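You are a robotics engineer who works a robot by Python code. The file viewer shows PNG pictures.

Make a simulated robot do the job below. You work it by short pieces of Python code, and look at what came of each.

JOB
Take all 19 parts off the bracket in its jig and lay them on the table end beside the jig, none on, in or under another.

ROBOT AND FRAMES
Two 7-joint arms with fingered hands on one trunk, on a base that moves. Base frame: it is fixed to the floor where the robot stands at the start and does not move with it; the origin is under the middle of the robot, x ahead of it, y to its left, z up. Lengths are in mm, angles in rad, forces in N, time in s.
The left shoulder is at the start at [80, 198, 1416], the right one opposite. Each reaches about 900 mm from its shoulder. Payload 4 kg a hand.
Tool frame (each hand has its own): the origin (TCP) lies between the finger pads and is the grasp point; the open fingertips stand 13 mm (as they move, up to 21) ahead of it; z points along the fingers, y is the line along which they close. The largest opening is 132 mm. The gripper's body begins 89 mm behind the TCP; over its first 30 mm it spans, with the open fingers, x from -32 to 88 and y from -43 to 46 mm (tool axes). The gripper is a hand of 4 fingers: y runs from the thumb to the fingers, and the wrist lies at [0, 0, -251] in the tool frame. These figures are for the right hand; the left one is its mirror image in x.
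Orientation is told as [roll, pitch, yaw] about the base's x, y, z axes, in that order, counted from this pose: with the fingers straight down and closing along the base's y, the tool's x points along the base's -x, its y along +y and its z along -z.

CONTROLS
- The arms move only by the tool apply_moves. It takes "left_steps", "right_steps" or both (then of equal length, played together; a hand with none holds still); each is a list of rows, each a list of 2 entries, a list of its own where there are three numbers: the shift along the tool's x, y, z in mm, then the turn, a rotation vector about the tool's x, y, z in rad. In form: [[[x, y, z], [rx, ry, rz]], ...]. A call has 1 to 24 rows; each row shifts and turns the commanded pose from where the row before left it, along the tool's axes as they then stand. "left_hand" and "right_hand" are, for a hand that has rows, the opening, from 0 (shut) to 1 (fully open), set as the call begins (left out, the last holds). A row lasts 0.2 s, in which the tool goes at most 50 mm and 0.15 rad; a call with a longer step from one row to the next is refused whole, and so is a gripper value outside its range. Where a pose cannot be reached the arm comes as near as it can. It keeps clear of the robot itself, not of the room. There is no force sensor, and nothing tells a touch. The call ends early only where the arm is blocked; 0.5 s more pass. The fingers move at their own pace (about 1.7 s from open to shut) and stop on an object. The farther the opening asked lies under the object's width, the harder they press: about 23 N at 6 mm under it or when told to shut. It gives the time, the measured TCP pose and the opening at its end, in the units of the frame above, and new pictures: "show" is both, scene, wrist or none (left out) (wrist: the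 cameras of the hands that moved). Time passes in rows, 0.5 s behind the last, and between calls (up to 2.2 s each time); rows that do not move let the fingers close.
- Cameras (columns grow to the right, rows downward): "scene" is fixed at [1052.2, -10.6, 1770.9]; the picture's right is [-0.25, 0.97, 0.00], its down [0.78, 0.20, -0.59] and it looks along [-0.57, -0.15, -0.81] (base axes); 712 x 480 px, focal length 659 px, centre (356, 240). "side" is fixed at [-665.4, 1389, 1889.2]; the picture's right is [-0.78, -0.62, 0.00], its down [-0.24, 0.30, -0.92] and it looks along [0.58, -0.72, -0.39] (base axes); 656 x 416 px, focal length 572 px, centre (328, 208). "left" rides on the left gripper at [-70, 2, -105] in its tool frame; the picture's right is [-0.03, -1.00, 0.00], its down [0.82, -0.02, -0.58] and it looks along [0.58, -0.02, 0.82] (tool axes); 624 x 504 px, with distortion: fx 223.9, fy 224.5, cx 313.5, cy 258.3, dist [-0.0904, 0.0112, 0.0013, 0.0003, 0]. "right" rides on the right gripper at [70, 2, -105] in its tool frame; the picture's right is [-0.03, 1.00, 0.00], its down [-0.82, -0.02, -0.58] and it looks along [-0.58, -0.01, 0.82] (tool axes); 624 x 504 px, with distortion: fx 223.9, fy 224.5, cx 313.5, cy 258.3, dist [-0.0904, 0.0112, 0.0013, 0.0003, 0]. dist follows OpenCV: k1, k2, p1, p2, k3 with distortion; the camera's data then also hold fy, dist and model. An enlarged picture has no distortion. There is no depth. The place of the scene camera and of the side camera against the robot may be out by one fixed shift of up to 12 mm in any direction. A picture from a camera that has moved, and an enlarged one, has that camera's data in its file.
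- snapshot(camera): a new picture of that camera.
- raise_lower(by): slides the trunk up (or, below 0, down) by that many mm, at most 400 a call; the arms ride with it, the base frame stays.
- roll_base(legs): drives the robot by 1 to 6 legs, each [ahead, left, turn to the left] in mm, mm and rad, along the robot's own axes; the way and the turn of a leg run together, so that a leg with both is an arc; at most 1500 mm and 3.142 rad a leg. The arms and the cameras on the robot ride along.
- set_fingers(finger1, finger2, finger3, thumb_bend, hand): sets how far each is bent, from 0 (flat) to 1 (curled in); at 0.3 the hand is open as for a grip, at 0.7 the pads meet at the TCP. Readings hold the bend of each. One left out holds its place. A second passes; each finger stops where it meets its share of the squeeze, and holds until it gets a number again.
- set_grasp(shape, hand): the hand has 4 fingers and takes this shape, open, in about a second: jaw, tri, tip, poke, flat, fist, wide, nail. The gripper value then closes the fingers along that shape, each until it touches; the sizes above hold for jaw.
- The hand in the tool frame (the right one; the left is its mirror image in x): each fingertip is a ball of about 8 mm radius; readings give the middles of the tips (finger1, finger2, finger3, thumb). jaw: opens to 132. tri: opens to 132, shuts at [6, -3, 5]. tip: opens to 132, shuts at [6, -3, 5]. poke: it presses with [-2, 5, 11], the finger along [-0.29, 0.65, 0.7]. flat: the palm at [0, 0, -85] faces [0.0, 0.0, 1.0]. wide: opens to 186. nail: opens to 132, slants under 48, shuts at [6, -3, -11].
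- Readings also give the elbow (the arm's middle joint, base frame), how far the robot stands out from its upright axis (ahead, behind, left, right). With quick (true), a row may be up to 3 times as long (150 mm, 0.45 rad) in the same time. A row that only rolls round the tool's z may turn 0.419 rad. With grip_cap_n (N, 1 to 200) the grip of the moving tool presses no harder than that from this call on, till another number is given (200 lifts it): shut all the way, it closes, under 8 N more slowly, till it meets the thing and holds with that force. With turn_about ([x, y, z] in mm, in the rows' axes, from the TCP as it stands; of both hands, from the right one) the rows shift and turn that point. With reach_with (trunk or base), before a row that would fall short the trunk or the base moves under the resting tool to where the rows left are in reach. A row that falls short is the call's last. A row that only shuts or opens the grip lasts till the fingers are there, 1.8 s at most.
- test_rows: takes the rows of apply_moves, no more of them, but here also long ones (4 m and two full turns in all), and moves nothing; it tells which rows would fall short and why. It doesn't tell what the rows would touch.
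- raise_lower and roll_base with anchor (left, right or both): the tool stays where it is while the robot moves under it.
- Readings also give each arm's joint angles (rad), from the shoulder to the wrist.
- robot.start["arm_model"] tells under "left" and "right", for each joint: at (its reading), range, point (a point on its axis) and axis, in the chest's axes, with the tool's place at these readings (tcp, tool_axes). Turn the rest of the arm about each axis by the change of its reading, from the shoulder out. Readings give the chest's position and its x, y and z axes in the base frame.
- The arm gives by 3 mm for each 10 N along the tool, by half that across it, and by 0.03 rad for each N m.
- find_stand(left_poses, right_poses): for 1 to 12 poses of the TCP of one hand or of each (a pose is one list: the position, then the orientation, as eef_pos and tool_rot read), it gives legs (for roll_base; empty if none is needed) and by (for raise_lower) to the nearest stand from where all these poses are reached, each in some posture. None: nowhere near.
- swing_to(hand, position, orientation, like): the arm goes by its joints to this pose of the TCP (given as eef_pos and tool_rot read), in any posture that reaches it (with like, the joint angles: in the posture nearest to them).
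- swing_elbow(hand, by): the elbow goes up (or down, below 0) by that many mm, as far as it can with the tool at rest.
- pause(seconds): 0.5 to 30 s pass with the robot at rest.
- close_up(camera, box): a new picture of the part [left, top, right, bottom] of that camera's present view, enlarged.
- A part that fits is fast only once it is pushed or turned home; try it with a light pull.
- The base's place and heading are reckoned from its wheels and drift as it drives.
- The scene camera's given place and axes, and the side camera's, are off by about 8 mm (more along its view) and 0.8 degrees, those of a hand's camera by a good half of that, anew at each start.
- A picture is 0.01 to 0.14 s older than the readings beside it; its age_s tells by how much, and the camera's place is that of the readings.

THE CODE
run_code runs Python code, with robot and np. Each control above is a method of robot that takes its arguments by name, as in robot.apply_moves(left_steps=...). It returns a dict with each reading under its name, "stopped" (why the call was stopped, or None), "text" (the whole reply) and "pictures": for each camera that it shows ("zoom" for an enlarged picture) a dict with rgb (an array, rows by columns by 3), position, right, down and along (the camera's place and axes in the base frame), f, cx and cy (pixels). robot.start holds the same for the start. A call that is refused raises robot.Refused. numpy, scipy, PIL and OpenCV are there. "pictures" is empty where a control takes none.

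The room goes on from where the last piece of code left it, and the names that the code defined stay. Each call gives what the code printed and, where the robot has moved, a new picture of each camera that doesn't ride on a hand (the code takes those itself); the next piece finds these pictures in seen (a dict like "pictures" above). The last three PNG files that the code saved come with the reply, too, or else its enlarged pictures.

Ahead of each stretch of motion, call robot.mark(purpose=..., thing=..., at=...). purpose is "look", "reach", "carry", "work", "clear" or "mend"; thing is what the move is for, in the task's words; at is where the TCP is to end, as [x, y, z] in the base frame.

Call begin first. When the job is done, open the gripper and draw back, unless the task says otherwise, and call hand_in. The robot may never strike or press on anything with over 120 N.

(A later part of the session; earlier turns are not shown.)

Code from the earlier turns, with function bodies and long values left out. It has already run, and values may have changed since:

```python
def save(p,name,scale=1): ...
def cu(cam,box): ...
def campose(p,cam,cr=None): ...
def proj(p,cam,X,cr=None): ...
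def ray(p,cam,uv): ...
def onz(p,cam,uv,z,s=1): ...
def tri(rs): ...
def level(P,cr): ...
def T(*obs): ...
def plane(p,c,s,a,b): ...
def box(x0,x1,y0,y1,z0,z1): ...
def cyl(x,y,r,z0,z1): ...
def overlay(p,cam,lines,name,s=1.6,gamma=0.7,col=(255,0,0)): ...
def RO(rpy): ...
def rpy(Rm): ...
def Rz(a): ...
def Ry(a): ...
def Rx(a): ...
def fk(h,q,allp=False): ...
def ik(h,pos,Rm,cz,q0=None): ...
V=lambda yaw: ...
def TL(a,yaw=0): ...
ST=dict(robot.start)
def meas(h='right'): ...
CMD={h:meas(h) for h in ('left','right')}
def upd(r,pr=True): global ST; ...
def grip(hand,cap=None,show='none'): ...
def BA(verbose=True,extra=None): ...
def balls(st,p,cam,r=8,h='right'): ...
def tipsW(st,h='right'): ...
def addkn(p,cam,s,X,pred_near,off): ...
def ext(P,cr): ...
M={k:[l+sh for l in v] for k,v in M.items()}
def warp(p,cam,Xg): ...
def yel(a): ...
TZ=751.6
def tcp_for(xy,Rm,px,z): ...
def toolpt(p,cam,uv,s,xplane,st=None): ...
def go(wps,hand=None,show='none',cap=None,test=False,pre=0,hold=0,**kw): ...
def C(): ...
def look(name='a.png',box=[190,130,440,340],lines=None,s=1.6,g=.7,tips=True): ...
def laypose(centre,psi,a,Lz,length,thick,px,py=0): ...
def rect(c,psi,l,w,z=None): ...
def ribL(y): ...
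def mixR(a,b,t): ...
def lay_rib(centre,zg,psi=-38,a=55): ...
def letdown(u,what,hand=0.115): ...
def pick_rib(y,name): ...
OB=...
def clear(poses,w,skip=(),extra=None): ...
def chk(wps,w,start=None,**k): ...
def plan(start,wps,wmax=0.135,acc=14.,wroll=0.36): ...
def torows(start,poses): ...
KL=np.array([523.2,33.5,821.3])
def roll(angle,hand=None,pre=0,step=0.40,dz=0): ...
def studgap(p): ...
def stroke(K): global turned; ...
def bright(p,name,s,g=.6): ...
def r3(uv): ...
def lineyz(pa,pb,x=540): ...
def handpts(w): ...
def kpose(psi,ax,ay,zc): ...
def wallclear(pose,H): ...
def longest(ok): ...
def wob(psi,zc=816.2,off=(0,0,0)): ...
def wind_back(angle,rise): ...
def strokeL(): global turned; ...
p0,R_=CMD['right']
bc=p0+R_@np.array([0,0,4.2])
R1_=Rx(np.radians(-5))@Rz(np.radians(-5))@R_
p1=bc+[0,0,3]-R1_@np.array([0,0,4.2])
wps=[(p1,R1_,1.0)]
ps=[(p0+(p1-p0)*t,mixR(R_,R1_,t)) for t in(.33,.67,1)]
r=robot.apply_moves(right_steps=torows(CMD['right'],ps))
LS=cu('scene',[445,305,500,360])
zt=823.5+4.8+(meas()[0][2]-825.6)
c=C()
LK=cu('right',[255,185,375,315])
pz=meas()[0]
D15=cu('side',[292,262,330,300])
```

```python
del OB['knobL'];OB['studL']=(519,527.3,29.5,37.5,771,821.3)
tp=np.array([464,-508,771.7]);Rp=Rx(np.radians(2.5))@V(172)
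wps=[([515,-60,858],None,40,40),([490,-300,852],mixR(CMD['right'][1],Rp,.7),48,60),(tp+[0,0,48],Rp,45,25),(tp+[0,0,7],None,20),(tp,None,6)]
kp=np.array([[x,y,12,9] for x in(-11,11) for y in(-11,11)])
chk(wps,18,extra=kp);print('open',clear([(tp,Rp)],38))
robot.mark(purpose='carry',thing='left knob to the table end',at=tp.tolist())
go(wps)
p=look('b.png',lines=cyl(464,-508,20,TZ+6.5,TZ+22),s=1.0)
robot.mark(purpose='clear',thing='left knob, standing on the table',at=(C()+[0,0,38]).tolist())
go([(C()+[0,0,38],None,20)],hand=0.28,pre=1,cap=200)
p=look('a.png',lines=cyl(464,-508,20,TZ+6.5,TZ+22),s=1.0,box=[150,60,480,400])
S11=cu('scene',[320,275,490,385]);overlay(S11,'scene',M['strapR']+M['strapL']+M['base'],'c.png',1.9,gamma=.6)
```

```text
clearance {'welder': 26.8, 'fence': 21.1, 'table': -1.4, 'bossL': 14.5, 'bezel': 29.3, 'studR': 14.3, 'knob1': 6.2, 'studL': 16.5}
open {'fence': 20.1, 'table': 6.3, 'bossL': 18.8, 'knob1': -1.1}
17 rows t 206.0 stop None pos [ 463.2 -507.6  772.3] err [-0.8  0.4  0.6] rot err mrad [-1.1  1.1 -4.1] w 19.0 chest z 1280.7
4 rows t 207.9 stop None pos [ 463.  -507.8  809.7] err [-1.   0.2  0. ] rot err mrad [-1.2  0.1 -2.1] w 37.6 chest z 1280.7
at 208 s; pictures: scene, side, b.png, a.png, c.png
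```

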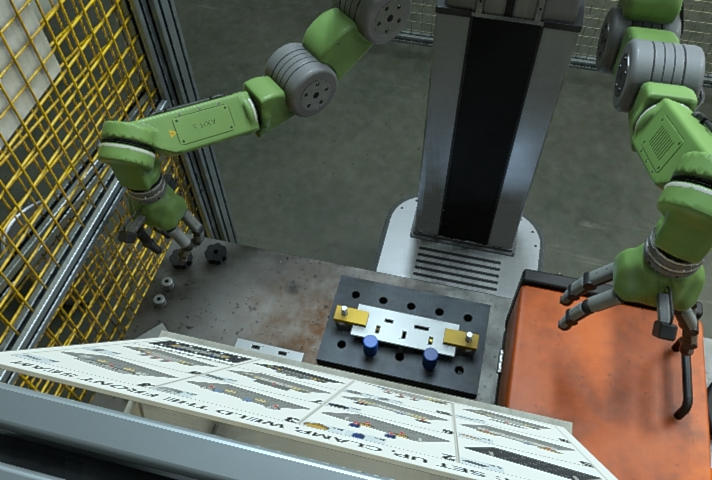

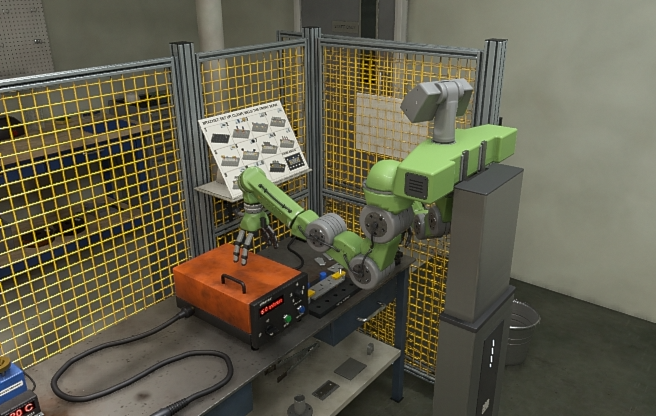

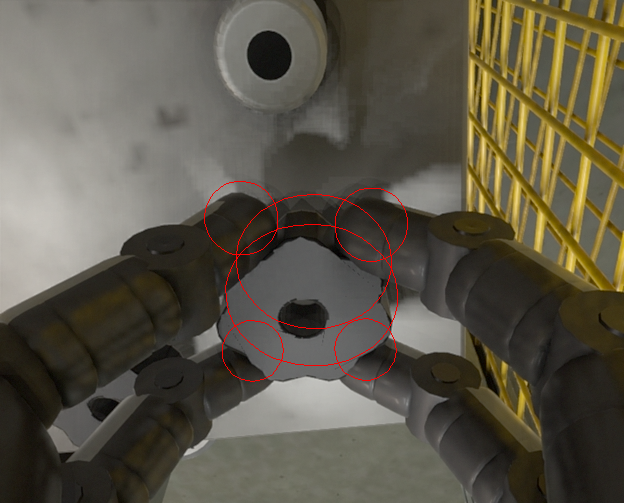

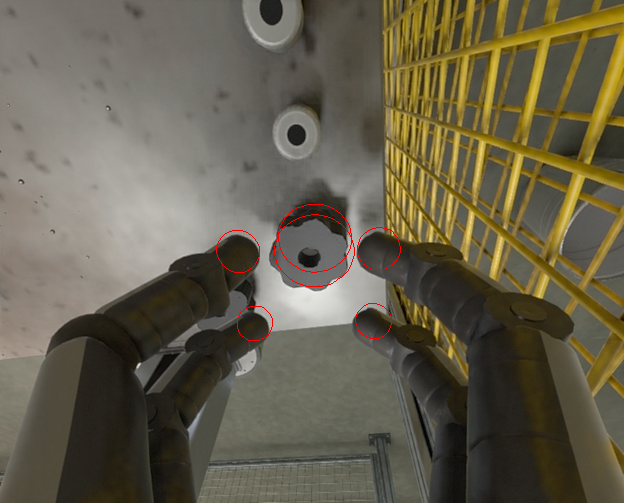

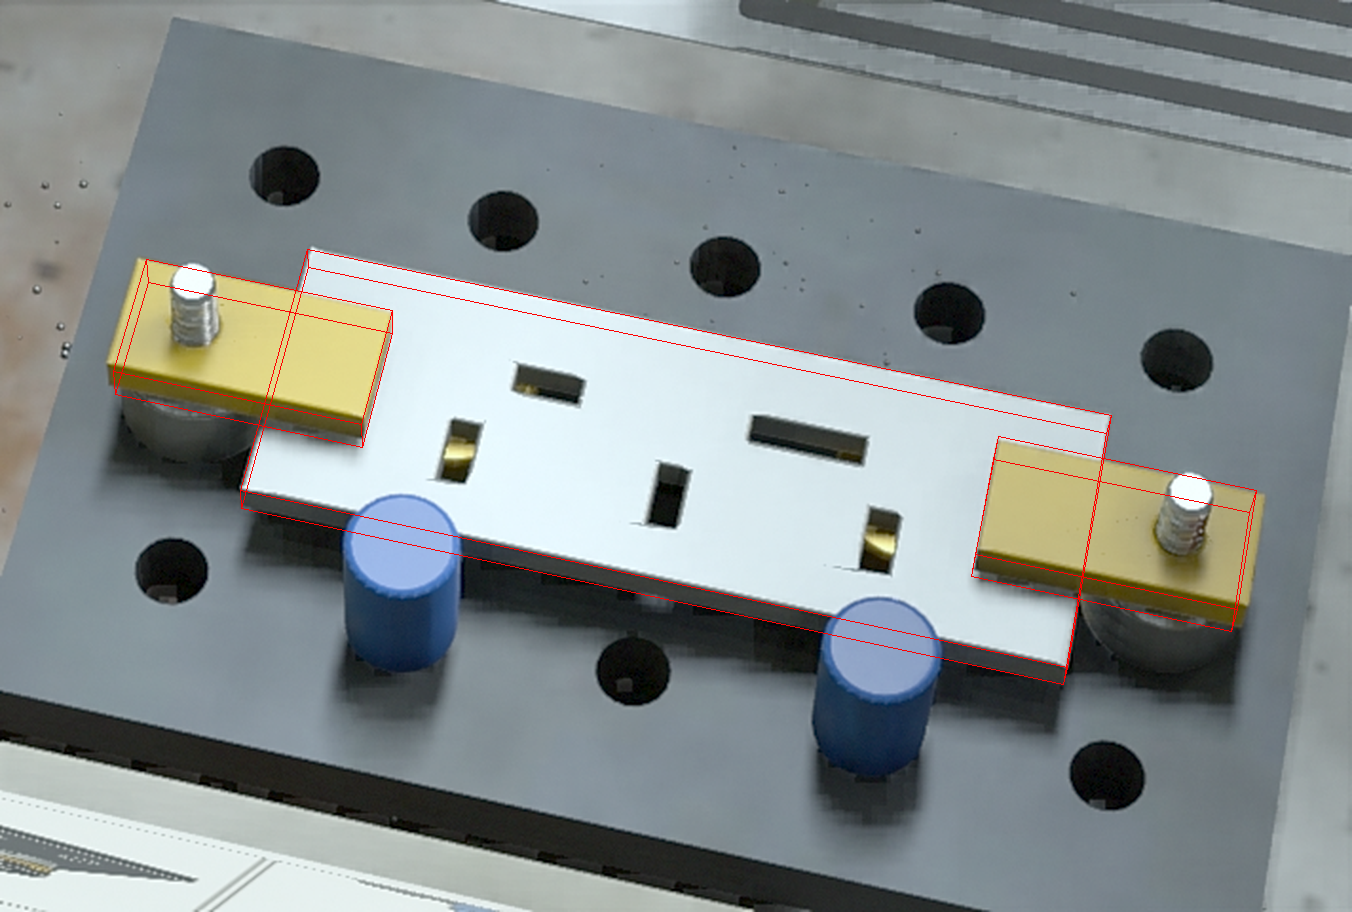

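```python
for k in('knob1','bossR','bossL','pinR','pinL','studR','studL'):OB.pop(k,None)
CY={'knob1':(436.5,-446,20.5,752,774),'knob2':(462.5,-507,20.5,752,774),'bossR':(555,-508,10,752,774),'bossL':(515,-512,10,752,774),'pinR':(565.4,-121.4,11.5,771,806),'pinL':(565.4,-21.4,11.5,771,806),
'studR':(523.1,-176.3,4,771,821.3),'studL':(523.2,33.5,4,771,821.3),'spR':(523.1,-176.3,16.5,771,791.5),'spL':(523.2,33.5,16.5,771,791.5)}
OR={'web':((648.5,-459.7),-38,71.4,120,758),'ribC':((699,-382),-38,67,35,758)}
OB['strapR']=(509.7,536.2,-192,-136.5,791.5,801.5);OB['strapL']=(509.9,536.4,-6.4,49.2,791.5,801.5)
def dists(X):
    o={}
    for k,b in OB.items():o[k]=np.linalg.norm(np.maximum(np.maximum(np.array(b[0::2])-X,X-np.array(b[1::2])),0),axis=1)
    for k,(x,y,r_,z0,z1) in CY.items():o[k]=np.hypot(np.maximum(np.hypot(X[:,0]-x,X[:,1]-y)-r_,0),np.maximum(np.maximum(z0-X[:,2],X[:,2]-z1),0))
    for k,(c,psi,l,w,z1) in OR.items():
        Y=(X-[c[0],c[1],0])@Rz(np.radians(psi));o[k]=np.linalg.norm(np.maximum(np.c_[np.abs(Y[:,0])-l/2,np.abs(Y[:,1])-w/2,Y[:,2]-z1],0),axis=1)
    return o
def clear(poses,w,skip=(),extra=None):
    H=handpts(w)
    if extra is not None:H=np.vstack([H,extra])
    out={}
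    for p_,R_ in poses:
        for k,d in dists(p_+H[:,:3]@R_.T).items():
            if k not in skip:out[k]=min(out.get(k,1e9),(d-H[:,3]).min())
    return {k:round(float(v),1) for k,v in out.items() if v<20}
def chk(wps,w,start=None,lim=None,**k):
    st=start or CMD['right'];ps=plan(st,wps);ps=[st]+ps
    dense=[(a[0]*(1-t)+b[0]*t,mixR(a[1],b[1],t)) for a,b in zip(ps[:-1],ps[1:]) for t in(.33,.67,1)]
    c=clear(dense,w,**k);print('clearance',c)
    if lim is not None:assert all(v>=lim for v in c.values()),'too close'
for xy in[(592,-392),(535,-450)]:print(xy,clear([(np.array([xy[0],xy[1],764.8]),V(90))],35))
g=np.array([523.0,-164.2,804.7])
wps=[([500,-300,850],V(120),45,50),(g+[0,0,42],V(90),40,20),(g,None,14)]
chk(wps,40,lim=0)
robot.mark(purpose='reach',thing='right clamp strap',at=g.tolist())
go(wps,hand=0.30)
look('b.png',lines=box(*OB['strapR']),s=1.0)
grip(0.0);zg=meas()[0][2]
robot.mark(purpose='work',thing='lift the right strap off its stud',at=(g+[0,0,38]).tolist())
go([(g+[0,0,38],None,7)]);print(ST['right_fingertips'])
look('a.png',lines=M['base'],s=1.0)
```

```text
(592, -392) {'table': 0.7, 'top': 15.1, 'web': 9.0}
(535, -450) {'table': 0.7, 'knob2': 17.1, 'web': 14.2}
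clearance {'base': 0.8, 'strapR': 6.7, 'pinR': 4.6, 'studR': 16.5, 'spR': 6.8}
15 rows t 211.9 stop None pos [ 522.1 -164.5  804.3] err [-0.9 -0.3 -0.4] rot err mrad [-2.   1.   0.2] w 39.2 chest z 1275.5
t 213.4 stop None pos [ 522.2 -164.6  803.9] err [-0.8 -0.4 -0.8] rot err mrad [-2.   1.   0.2] w 21.9 chest z 1275.5
tips [[18.1, 17.6, 5.2], [-18.4, 17.9, 5.0], [-17.8, -17.7, 4.5], [19.0, -16.8, 5.6]] bend [0.64, 0.65, 0.64, 0.63]
6 rows t 215.1 stop None pos [ 523.3 -163.5  843. ] err [0.3 0.7 0.3] rot err mrad [-0.   1.   0.2] w 22.2 chest z 1269.5
[[17.5, 18.0, 3.5], [-18.4, 17.9, 5.0], [-17.8, -17.7, 4.5], [19.0, -16.8, 5.6]]
at 215 s; pictures: scene, side, b.png, a.png
```

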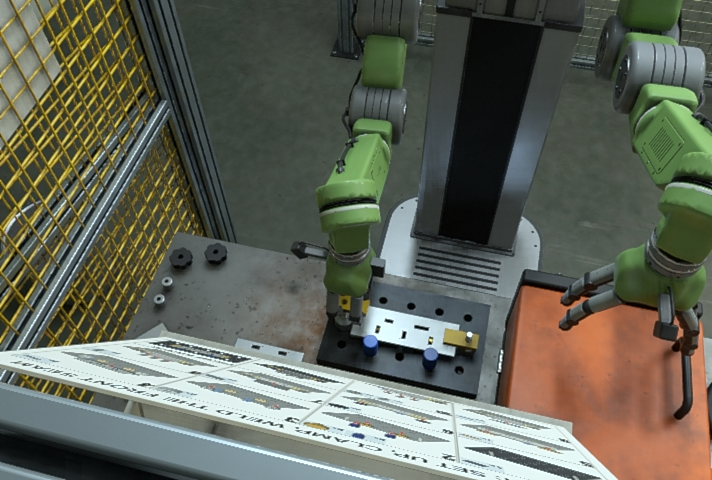

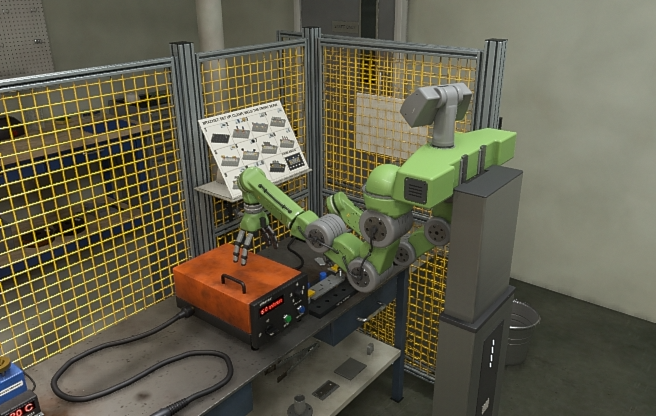

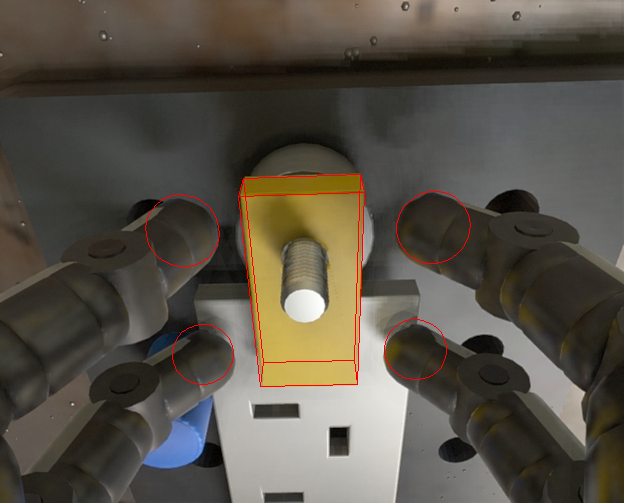

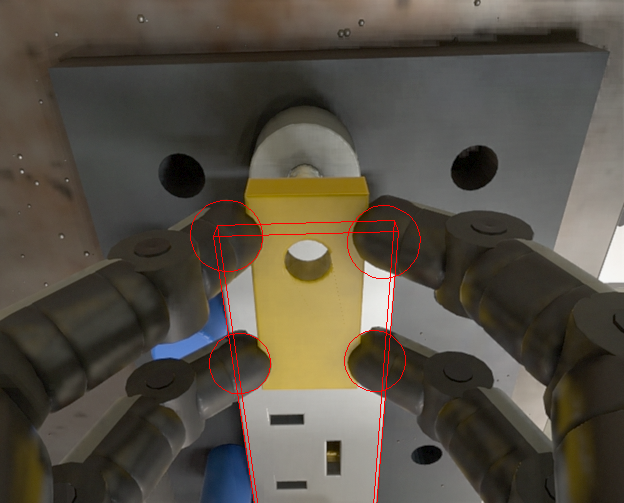

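```python
del OB['strapR']
def place(what,xy,Rp,z,w,wopen,extra=None,via=None,px=0,rise=38,hover=35):
    tp=tcp_for(xy,Rp,px,z);c=C();R_=CMD['right'][1]
    wps=(via or [])+[(np.array([(c[0]+tp[0])/2,(max(c[1],-400)+tp[1])/2 if not via else (via[-1][0][1]+tp[1])/2,max(c[2],z+hover)+2]),mixR(R_,Rp,.5),46,50),(tp+[0,0,hover],Rp,45,25),(tp+[0,0,7],None,20),(tp,None,6)]
    chk(wps,w,extra=extra,skip=('table',),lim=2)
    co=clear([(tp,Rp)],wopen*132,skip=('table',));print('open',co);assert all(v>1.5 for v in co.values())
    robot.mark(purpose='carry',thing=what+' to the table end',at=tp.tolist())
    go(wps)
    return tp
def release(what,wopen,rise=38):
    robot.mark(purpose='clear',thing=what+', on the table',at=(C()+[0,0,rise]).tolist())
    go([(C()+[0,0,rise],None,20)],hand=wopen,pre=1)
sp=np.array([[x,y,8,5] for x in(-23,0,23) for y in(-8,8)])
place('right strap',(592,-392),V(90),TZ+(zg-791.5)+0.2,26,0.27,extra=sp)
release('right strap',0.27)
OB['strap1']=(579,605,-420,-364,752,762)
look('b.png',lines=rect((592,-392),0,26.4,55.5,TZ+10),s=1.1,box=[150,60,480,400])
g=np.array([523.1,21.4,804.9])
wps=[([560,-230,852],None,48,60),(g+[0,0,45],V(90),48,22),(g,None,14)]
chk(wps,40,lim=0)
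robot.mark(purpose='reach',thing='left clamp strap',at=g.tolist())
go(wps,hand=0.30)
look('c.png',lines=box(*OB['strapL']),s=1.0)
grip(0.0);zg=meas()[0][2]
robot.mark(purpose='work',thing='lift the left strap off its stud',at=(g+[0,0,38]).tolist())
go([(g+[0,0,38],None,7)]);print(ST['right_fingertips'])
look('a.png',lines=M['base'],s=1.0)
```

```text
clearance {'top': 13.0, 'studR': 8.6, 'web': 11.5}
open {'top': 15.1, 'web': 8.5}
10 rows t 217.6 stop None pos [ 592.1 -393.6  764.7] err [ 0.1 -1.6  0.5] rot err mrad [-0.   1.   0.2] w 22.2 chest z 1265.1
4 rows t 219.6 stop None pos [ 591.4 -392.7  802.6] err [-0.6 -0.7  0.4] rot err mrad [ 0.  -1.   0.2] w 35.4 chest z 1265.1
clearance {'welder': 13.3, 'base': 1.0, 'strapL': 6.7, 'pinL': 4.7, 'studR': 16.9, 'studL': 16.5, 'spL': 7.0}
14 rows t 222.9 stop None pos [523.   22.4 804.3] err [-0.1  1.  -0.6] rot err mrad [-2.   1.   0.2] w 39.7 chest z 1269.0
t 224.1 stop None pos [522.4  22.1 803.4] err [-0.7  0.7 -1.5] rot err mrad [-2.   1.   0.2] w 22.6 chest z 1269.1
tips [[16.9, 17.9, 3.9], [-17.9, 17.4, 4.6], [-17.9, -18.2, 3.4], [18.4, -17.0, 5.5]] bend [0.64, 0.65, 0.64, 0.64]
6 rows t 225.6 stop None pos [523.5  22.2 841.7] err [ 0.4  0.8 -1.2] rot err mrad [ 0.  -1.   0.2] w 22.4 chest z 1261.9
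[[16.9, 17.9, 3.9], [-17.9, 17.4, 4.6], [-17.9, -18.2, 3.4], [18.4, -17.0, 5.5]]
at 226 s; pictures: scene, side, b.png, c.png, a.png
```

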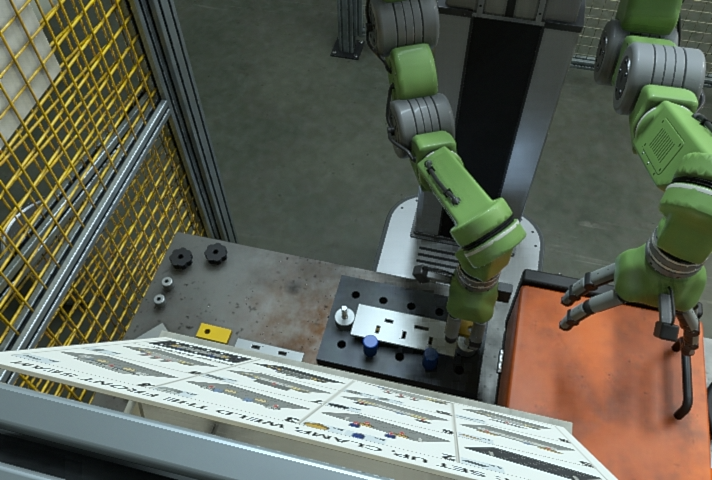

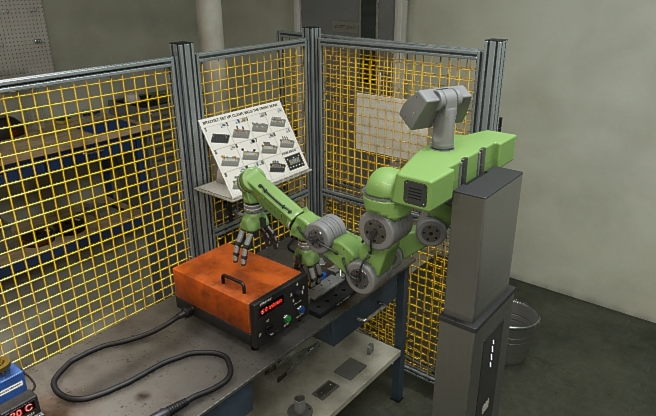

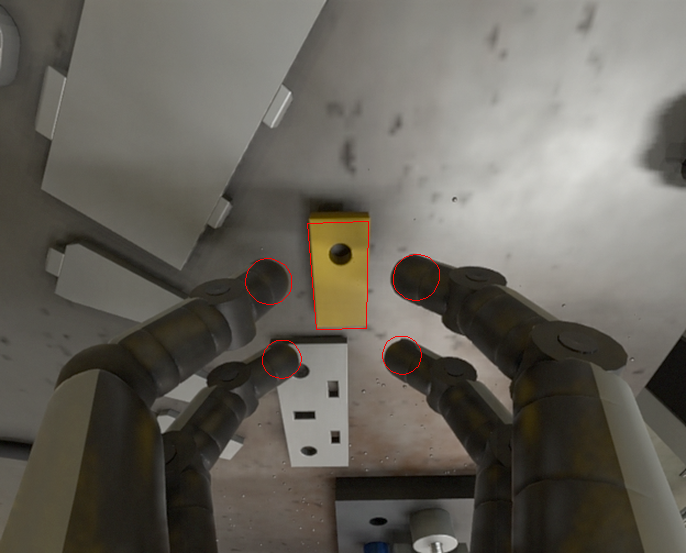

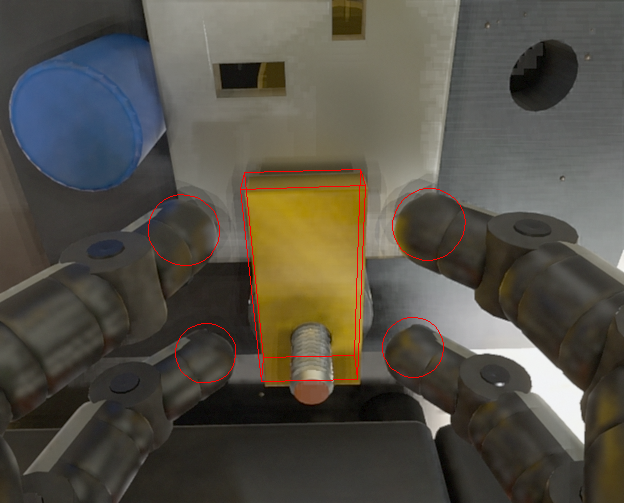

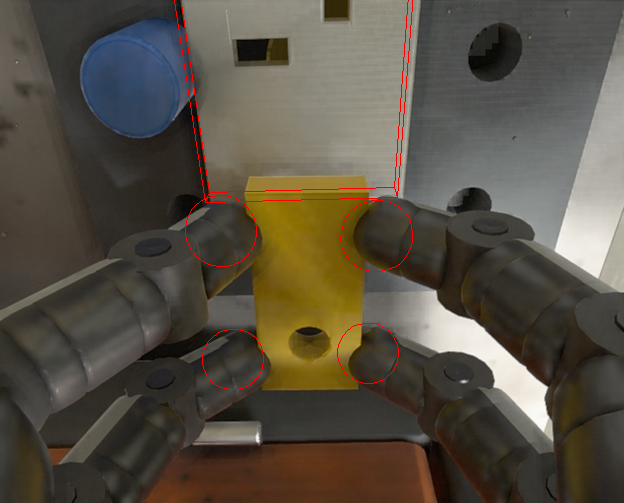

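```python
del OB['strapL']
place('left strap',(535,-453),V(90),TZ+(804.0-791.5)+0.2,26,0.27,extra=sp,via=[(np.array([528,-215,847.]),None,48,50)])
release('left strap',0.27)
OB['strap2']=(522,548,-481,-425,752,762)
look('b.png',lines=rect((535,-453),0,26.4,55.5,TZ+10),s=1.1,box=[150,60,480,400])
g=np.array([523.0,-71.4,794.3])
wps=[([528,-240,850],None,48,60),(g+[0,0,52],V(90),48,25),(g,None,16)]
chk(wps,74,lim=2)
robot.mark(purpose='reach',thing='base plate',at=g.tolist())
go(wps,hand=0.56)
look('c.png',lines=box(*OB['base']),s=1.0)
grip(0.0);zg=meas()[0][2]
robot.mark(purpose='work',thing='lift the base plate off its rests',at=(g+[0,0,26]).tolist())
go([(g+[0,0,26],None,6)]);print(ST['right_fingertips'])
look('a.png',lines=M['jig'],s=1.2,box=[150,60,480,400])
```

```text
clearance {'strap1': 10.4, 'knob2': 17.5, 'bossR': 19.0, 'studR': 11.9, 'studL': 9.3, 'web': 15.1}
open {'strap1': 8.7, 'knob2': 14.6, 'bossR': 19.5, 'web': 12.8}
15 rows t 229.6 stop None pos [ 532.8 -451.9  764.4] err [-2.2  1.1  0.1] rot err mrad [-0.   1.   0.2] w 22.4 chest z 1269.8
4 rows t 231.6 stop None pos [ 534.8 -452.3  803.5] err [-0.2  0.7  1.2] rot err mrad [-2.  -1.   0.2] w 36.9 chest z 1269.8
clearance {'jig': 10.4, 'base': 7.0, 'pinR': 12.6, 'pinL': 12.6}
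13 rows t 235.3 stop None pos [524.2 -71.1 794.7] err [1.2 0.3 0.4] rot err mrad [-2.  -1.   0.2] w 72.7 chest z 1272.9
t 236.6 stop None pos [523.3 -70.  794.6] err [0.3 1.4 0.3] rot err mrad [-2.   1.   0.2] w 54.3 chest z 1273.0
tips [[17.9, 34.6, 4.9], [-17.5, 35.5, 4.8], [-18.5, -34.0, 4.9], [17.3, -33.9, 4.9]] bend [0.54, 0.54, 0.54, 0.53]
5 rows t 238.1 stop None pos [522.  -69.5 820.6] err [-1.   1.9  0.3] rot err mrad [3.  2.  0.2] w 36.5 chest z 1264.9
[[17.9, 18.7, 1.7], [-17.9, 18.3, 2.6], [-17.4, -16.9, 1.7], [18.2, -23.0, 2.9]]
at 238 s; pictures: scene, side, b.png, c.png, a.png
```

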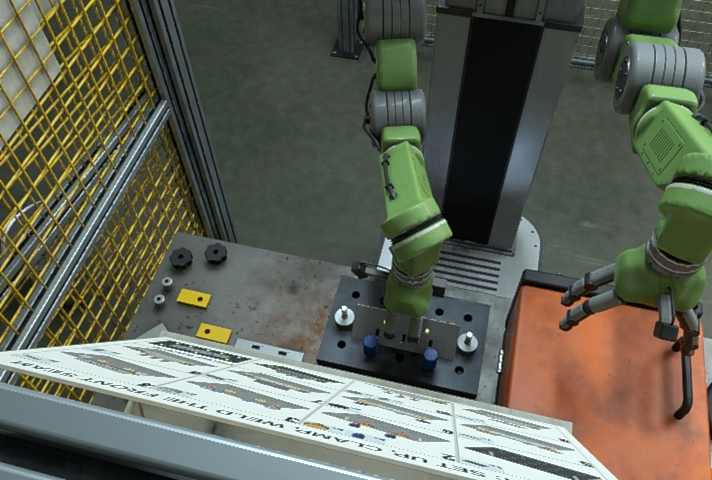

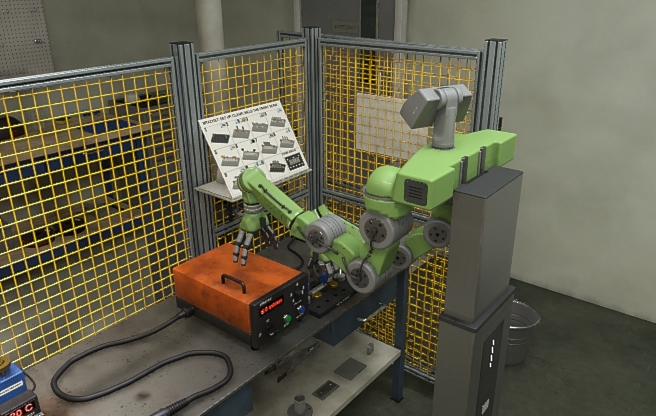

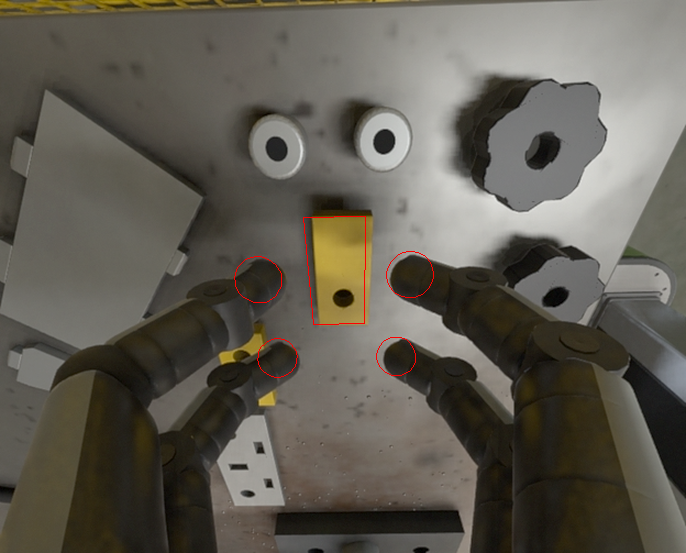

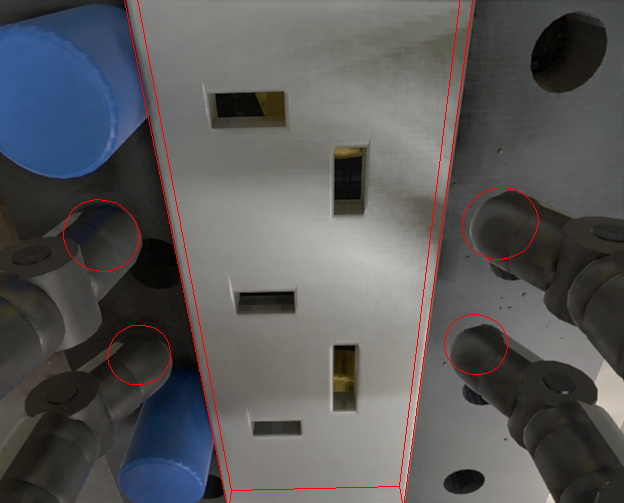

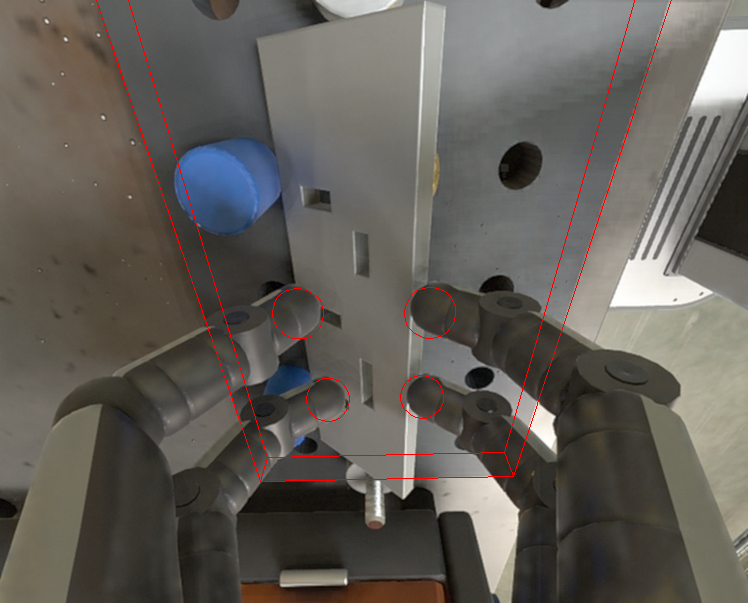

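```python
B1=cu('scene',[325,275,490,385]);B2=cu('side',[298,258,355,308]);B3=cu('right',[180,40,450,420])
overlay(B1,'scene',[],'a.png',1.9,gamma=.55);overlay(B2,'side',[],'b.png',2,gamma=.6);overlay(B3,'right',balls(ST,B3,'right'),'c.png',2,gamma=.7)
print(ST['text'])
```

```text
time_s: 238.1
left_eef_pos: [576.7, 215.1, 1033.0]
left_tool_rot: [-0.002, 0.0, 0.001]
left_grip_width: 131.8
left_shape: jaw
left_bend: [0.3, 0.3, 0.3, 0.3]
left_fingertips: [[-17.5, 74.1, 4.5], [18.5, 74.3, 5.5], [17.4, -73.8, 4.3], [-18.0, -75.2, 5.0]]
left_joint angles: [0.035, 0.304, 1.508, 0.223, 1.943, 2.758, -2.806]
left_elbow: [284.7, 206.8, 1183.1]
right_eef_pos: [522.0, -69.5, 820.6]
right_tool_rot: [0.002, -0.003, 1.571]
right_grip_width: 36.5
right_shape: tip
right_bend: [0.64, 0.64, 0.66, 0.58]
right_fingertips: [[17.9, 18.7, 1.7], [-17.9, 18.3, 2.6], [-17.4, -16.9, 1.7], [18.2, -23.0, 2.9]]
right_joint angles: [-0.279, 0.197, 0.454, 1.316, 2.093, 2.583, -0.77]
right_elbow: [236.9, -151.1, 989.6]
right joints allow a turn about the tool's z of: [3.84, -2.443]
trunk travel left (down, up): [-674.0, 166.0]
robot x, y, heading: [-0.8, -2.0, -0.001]
stands out: [671.0, 275.0, 299.0, 281.0]
chest position: [3.4, 1.1, 1264.9]
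chest axes: [[1.0, 0.0001, -0.002], [-0.0001, 1.0, -0.0005], [0.002, 0.0005, 1.0]]
at 240 s; pictures: a.png, b.png, c.png
```

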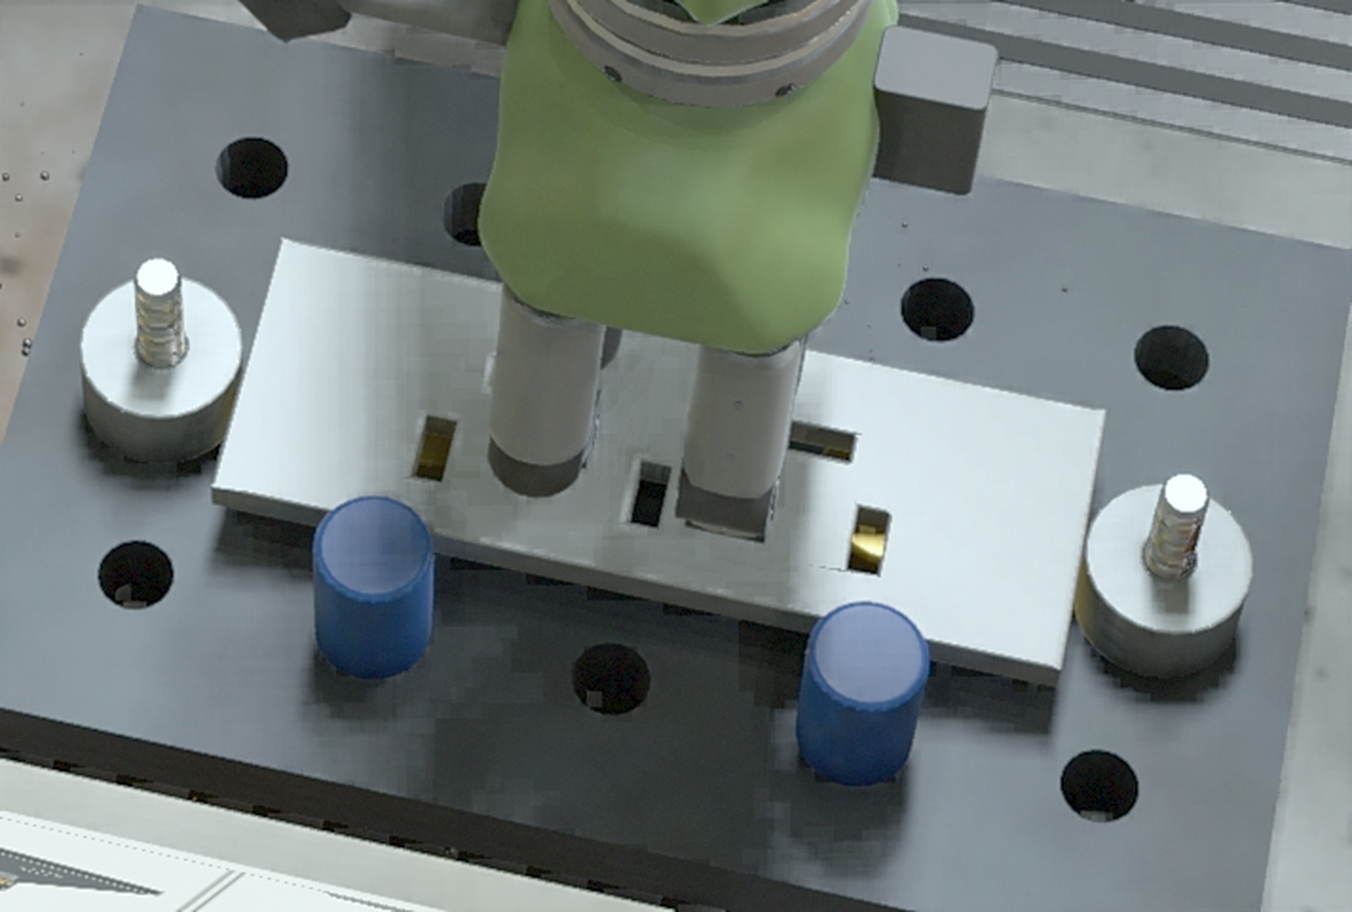

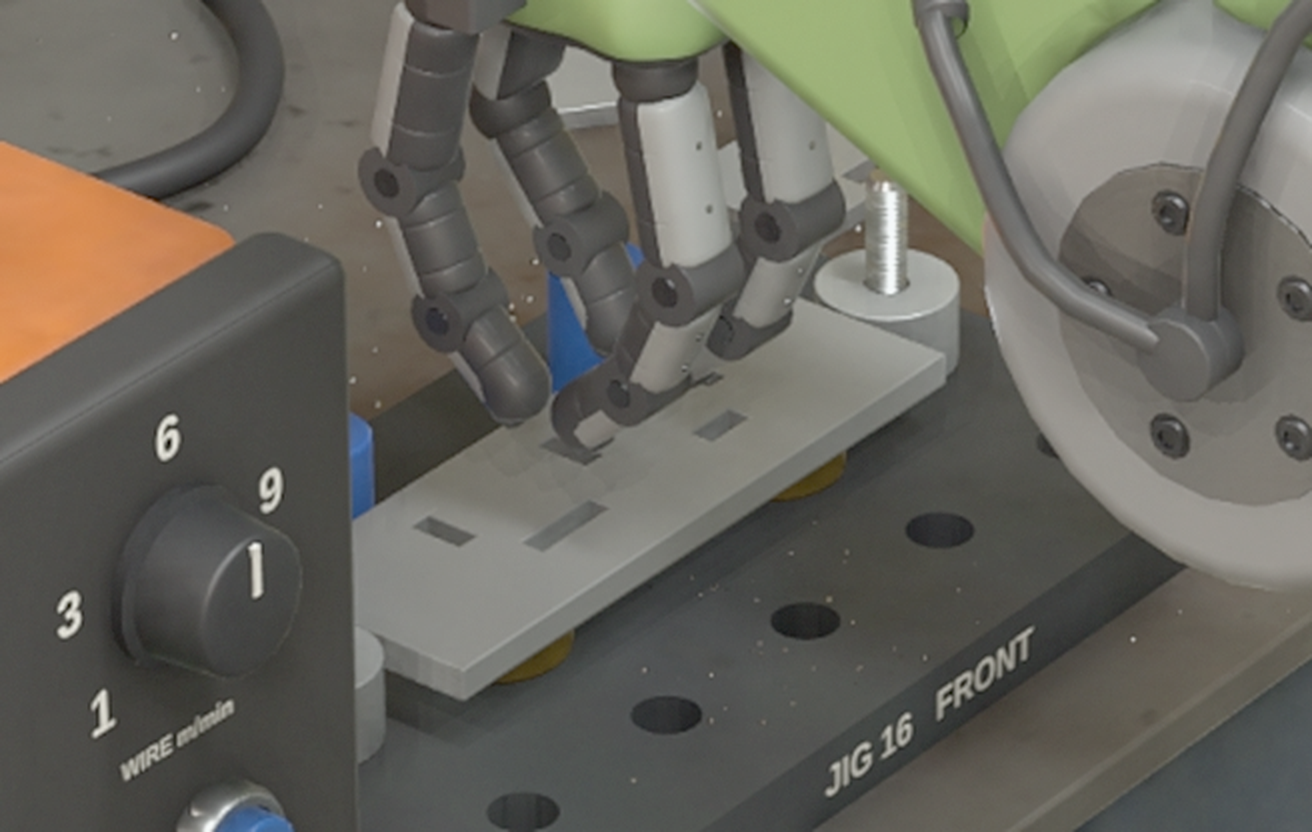

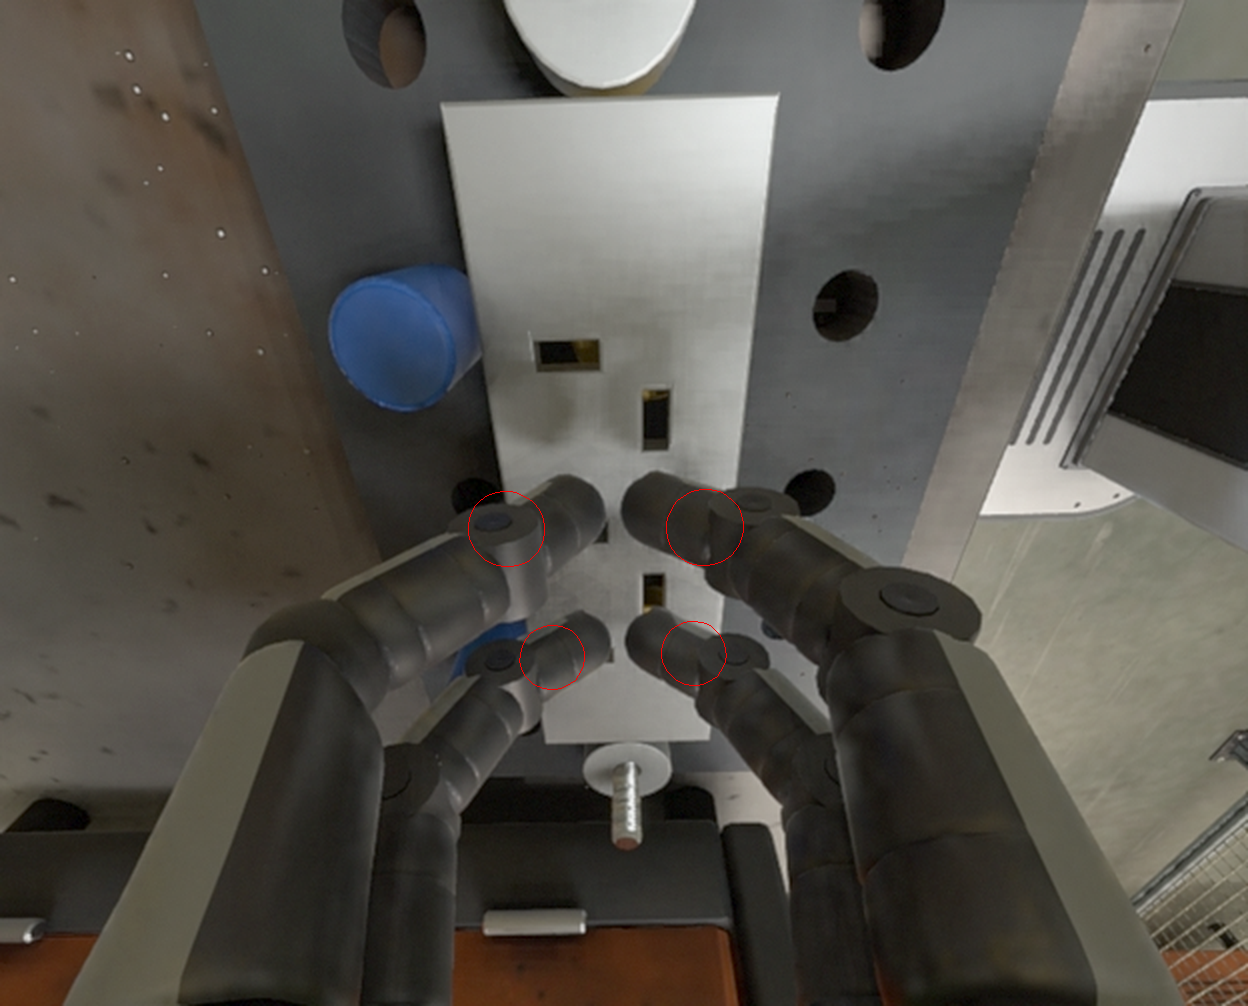

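```python
for uv in [(283,238),(1105,410),(1060,667),(212,488)]:print(onz(B1,'scene',uv,791.4,1.9))
for uv in [(441,103),(779,93),(710,739),(546,743)]:print(onz(B3,'right',uv,791.4,2))
print(T((B1,'scene',1.9,(1105,410)),(B2,'side',2,(465,672))),T((B1,'scene',1.9,(283,238)),(B2,'side',2,(945,355))))
print('plate bottom',onz(B2,'side',(465,700),783.4,2),'spacer',onz(B1,'scene',(161,346),791.4,1.9),onz(B1,'scene',(82,335),791.4,1.9),onz(B1,'scene',(241,357),791.4,1.9))
print('pins',onz(B1,'scene',(374,547),806,1.9),onz(B1,'scene',(868,656),806,1.9))
```

```text
[ 492.1 -157.7  791.4]
[492.6  16.2 791.4]
[551.9  16.1 791.4]
[ 552.5 -158.   791.4]
[ 550.2 -158.3  791.4]
[ 491.  -157.9  791.4]
[491.1  14.8 791.4]
[550.9  15.1 791.4]
(array([491.9,  16.2, 790.1]), [0.0, 0.0]) (array([ 491.7, -157.8,  790.8]), [0.1, 0.1])
plate bottom [491.5  16.7 783.4] spacer [ 523.  -176.3  791.4] [ 524.3 -192.9  791.4] [ 521.7 -159.5  791.4]
pins [ 565.  -121.2  806. ] [565.7 -21.3 806. ]
at 240 s; pictures: none, as the robot has not moved
```

```python
OB['base']=(492.1,552.1,-158,16.2,783.4,791.4)
g=np.array([521.8,-71.6,790.2])
robot.mark(purpose='mend',thing='base plate, grip it again lower after it slipped',at=g.tolist())
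go([(g,None,12)],hand=0.55,pre=1)
grip(0.0);zg=meas()[0][2]
look('b.png',lines=box(*OB['base']),s=1.0)
robot.mark(purpose='work',thing='lift the base plate off its rests',at=(g+[-3,0,14]).tolist())
go([(g+[-2,0,4],None,3,1),(g+[-3,0,14],None,4)]);print(ST['right_fingertips'])
look('a.png',lines=M['jig'],s=1.2,box=[150,60,480,400])
save(cu('side',[298,258,355,308]),'c.png',1.6)
```

```text
4 rows t 241.5 stop None pos [522.6 -70.4 790.2] err [0.8 1.2 0. ] rot err mrad [-1.   2.  -1.8] w 72.5 chest z 1265.9
t 243.0 stop None pos [521.7 -71.4 789.7] err [-0.1  0.2 -0.5] rot err mrad [-1.  -1.   0.2] w 53.9 chest z 1265.8
tips [[18.1, 35.1, 5.0], [-17.2, 35.5, 4.8], [-17.5, -34.6, 4.7], [18.3, -34.6, 4.4]] bend [0.54, 0.54, 0.54, 0.53]
5 rows t 244.4 stop None pos [519.  -72.4 804.3] err [ 0.2 -0.8  0.1] rot err mrad [-1.  -1.   0.2] w 53.8 chest z 1265.8
[[18.1, 35.1, 5.0], [-17.2, 35.5, 4.8], [-17.5, -34.6, 4.7], [19.3, -34.2, 4.7]]
at 244 s; pictures: scene, side, b.png, a.png, c.png
```

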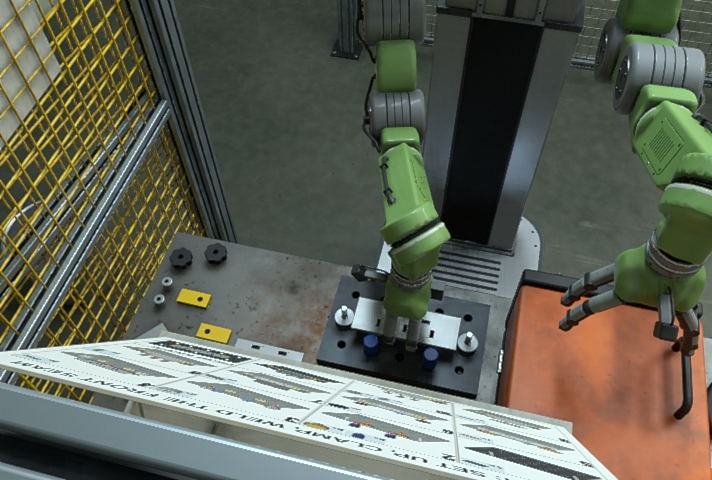

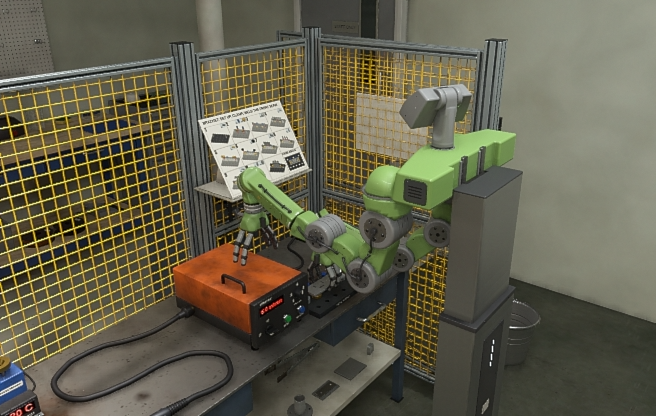

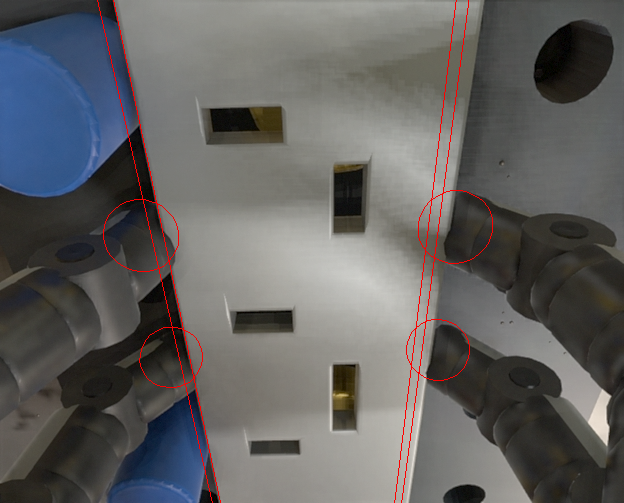

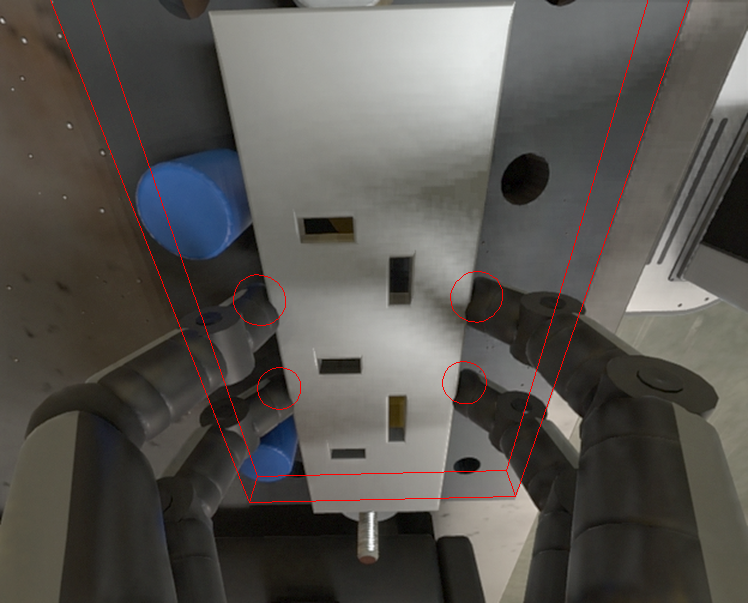

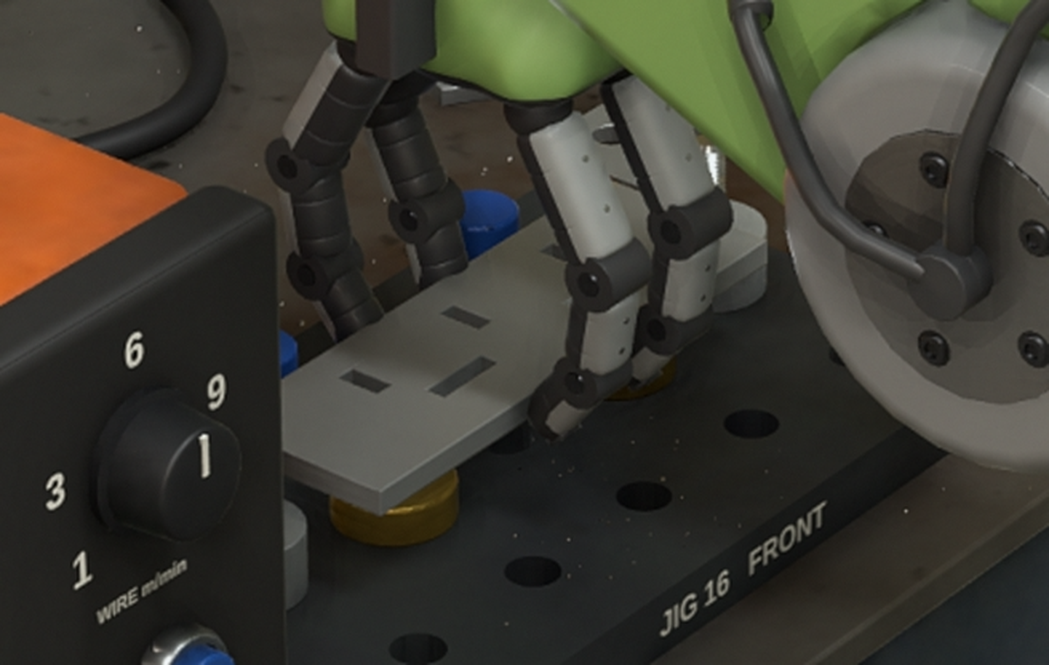

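```python
del OB['base']
CY['restR']=(515.4,-121.3,17,771,783.4);CY['restL']=(515.4,-21.3,17,771,783.4)
bp=np.array([[x,y,2.5,4] for x in np.linspace(-83,83,12) for y in(-26,-13,0,13,26)])
tp=np.array([531,-318,764.3]);c=C()
wps=[(c+[-2,0,42],None,14,10),(np.array([528,-300,846]),None,32,20),(tp+[0,0,40],None,25,14),(tp+[0,0,7],None,18),(tp,None,6)]
chk(wps,60,extra=bp,skip=('table',),lim=1.5);print(clear([(tp,V(90))],69))
robot.mark(purpose='carry',thing='base plate to the table end',at=tp.tolist())
go(wps,acc=9.);print(ST['right_fingertips'])
look('b.png',lines=rect((531,-318),0,60,174,TZ+14),s=1.0,box=[150,60,480,400])
```

```text
clearance {'top': 9.7, 'strap1': 18.0, 'pinR': 5.5, 'pinL': 5.5, 'studR': 14.2, 'studL': 14.6, 'spR': 11.5, 'spL': 11.7, 'restR': 18.5, 'restL': 18.5}
{'table': 0.2, 'top': 6.5, 'strap1': 19.8}
16 rows t 248.5 stop None pos [ 531.6 -319.3  763.8] err [ 0.6 -1.3 -0.5] rot err mrad [-0.   1.   0.2] w 53.4 chest z 1272.6
[[18.1, 35.1, 5.0], [-17.2, 35.5, 4.8], [-17.5, -34.6, 4.7], [19.3, -34.2, 4.7]]
at 249 s; pictures: scene, side, b.png
```

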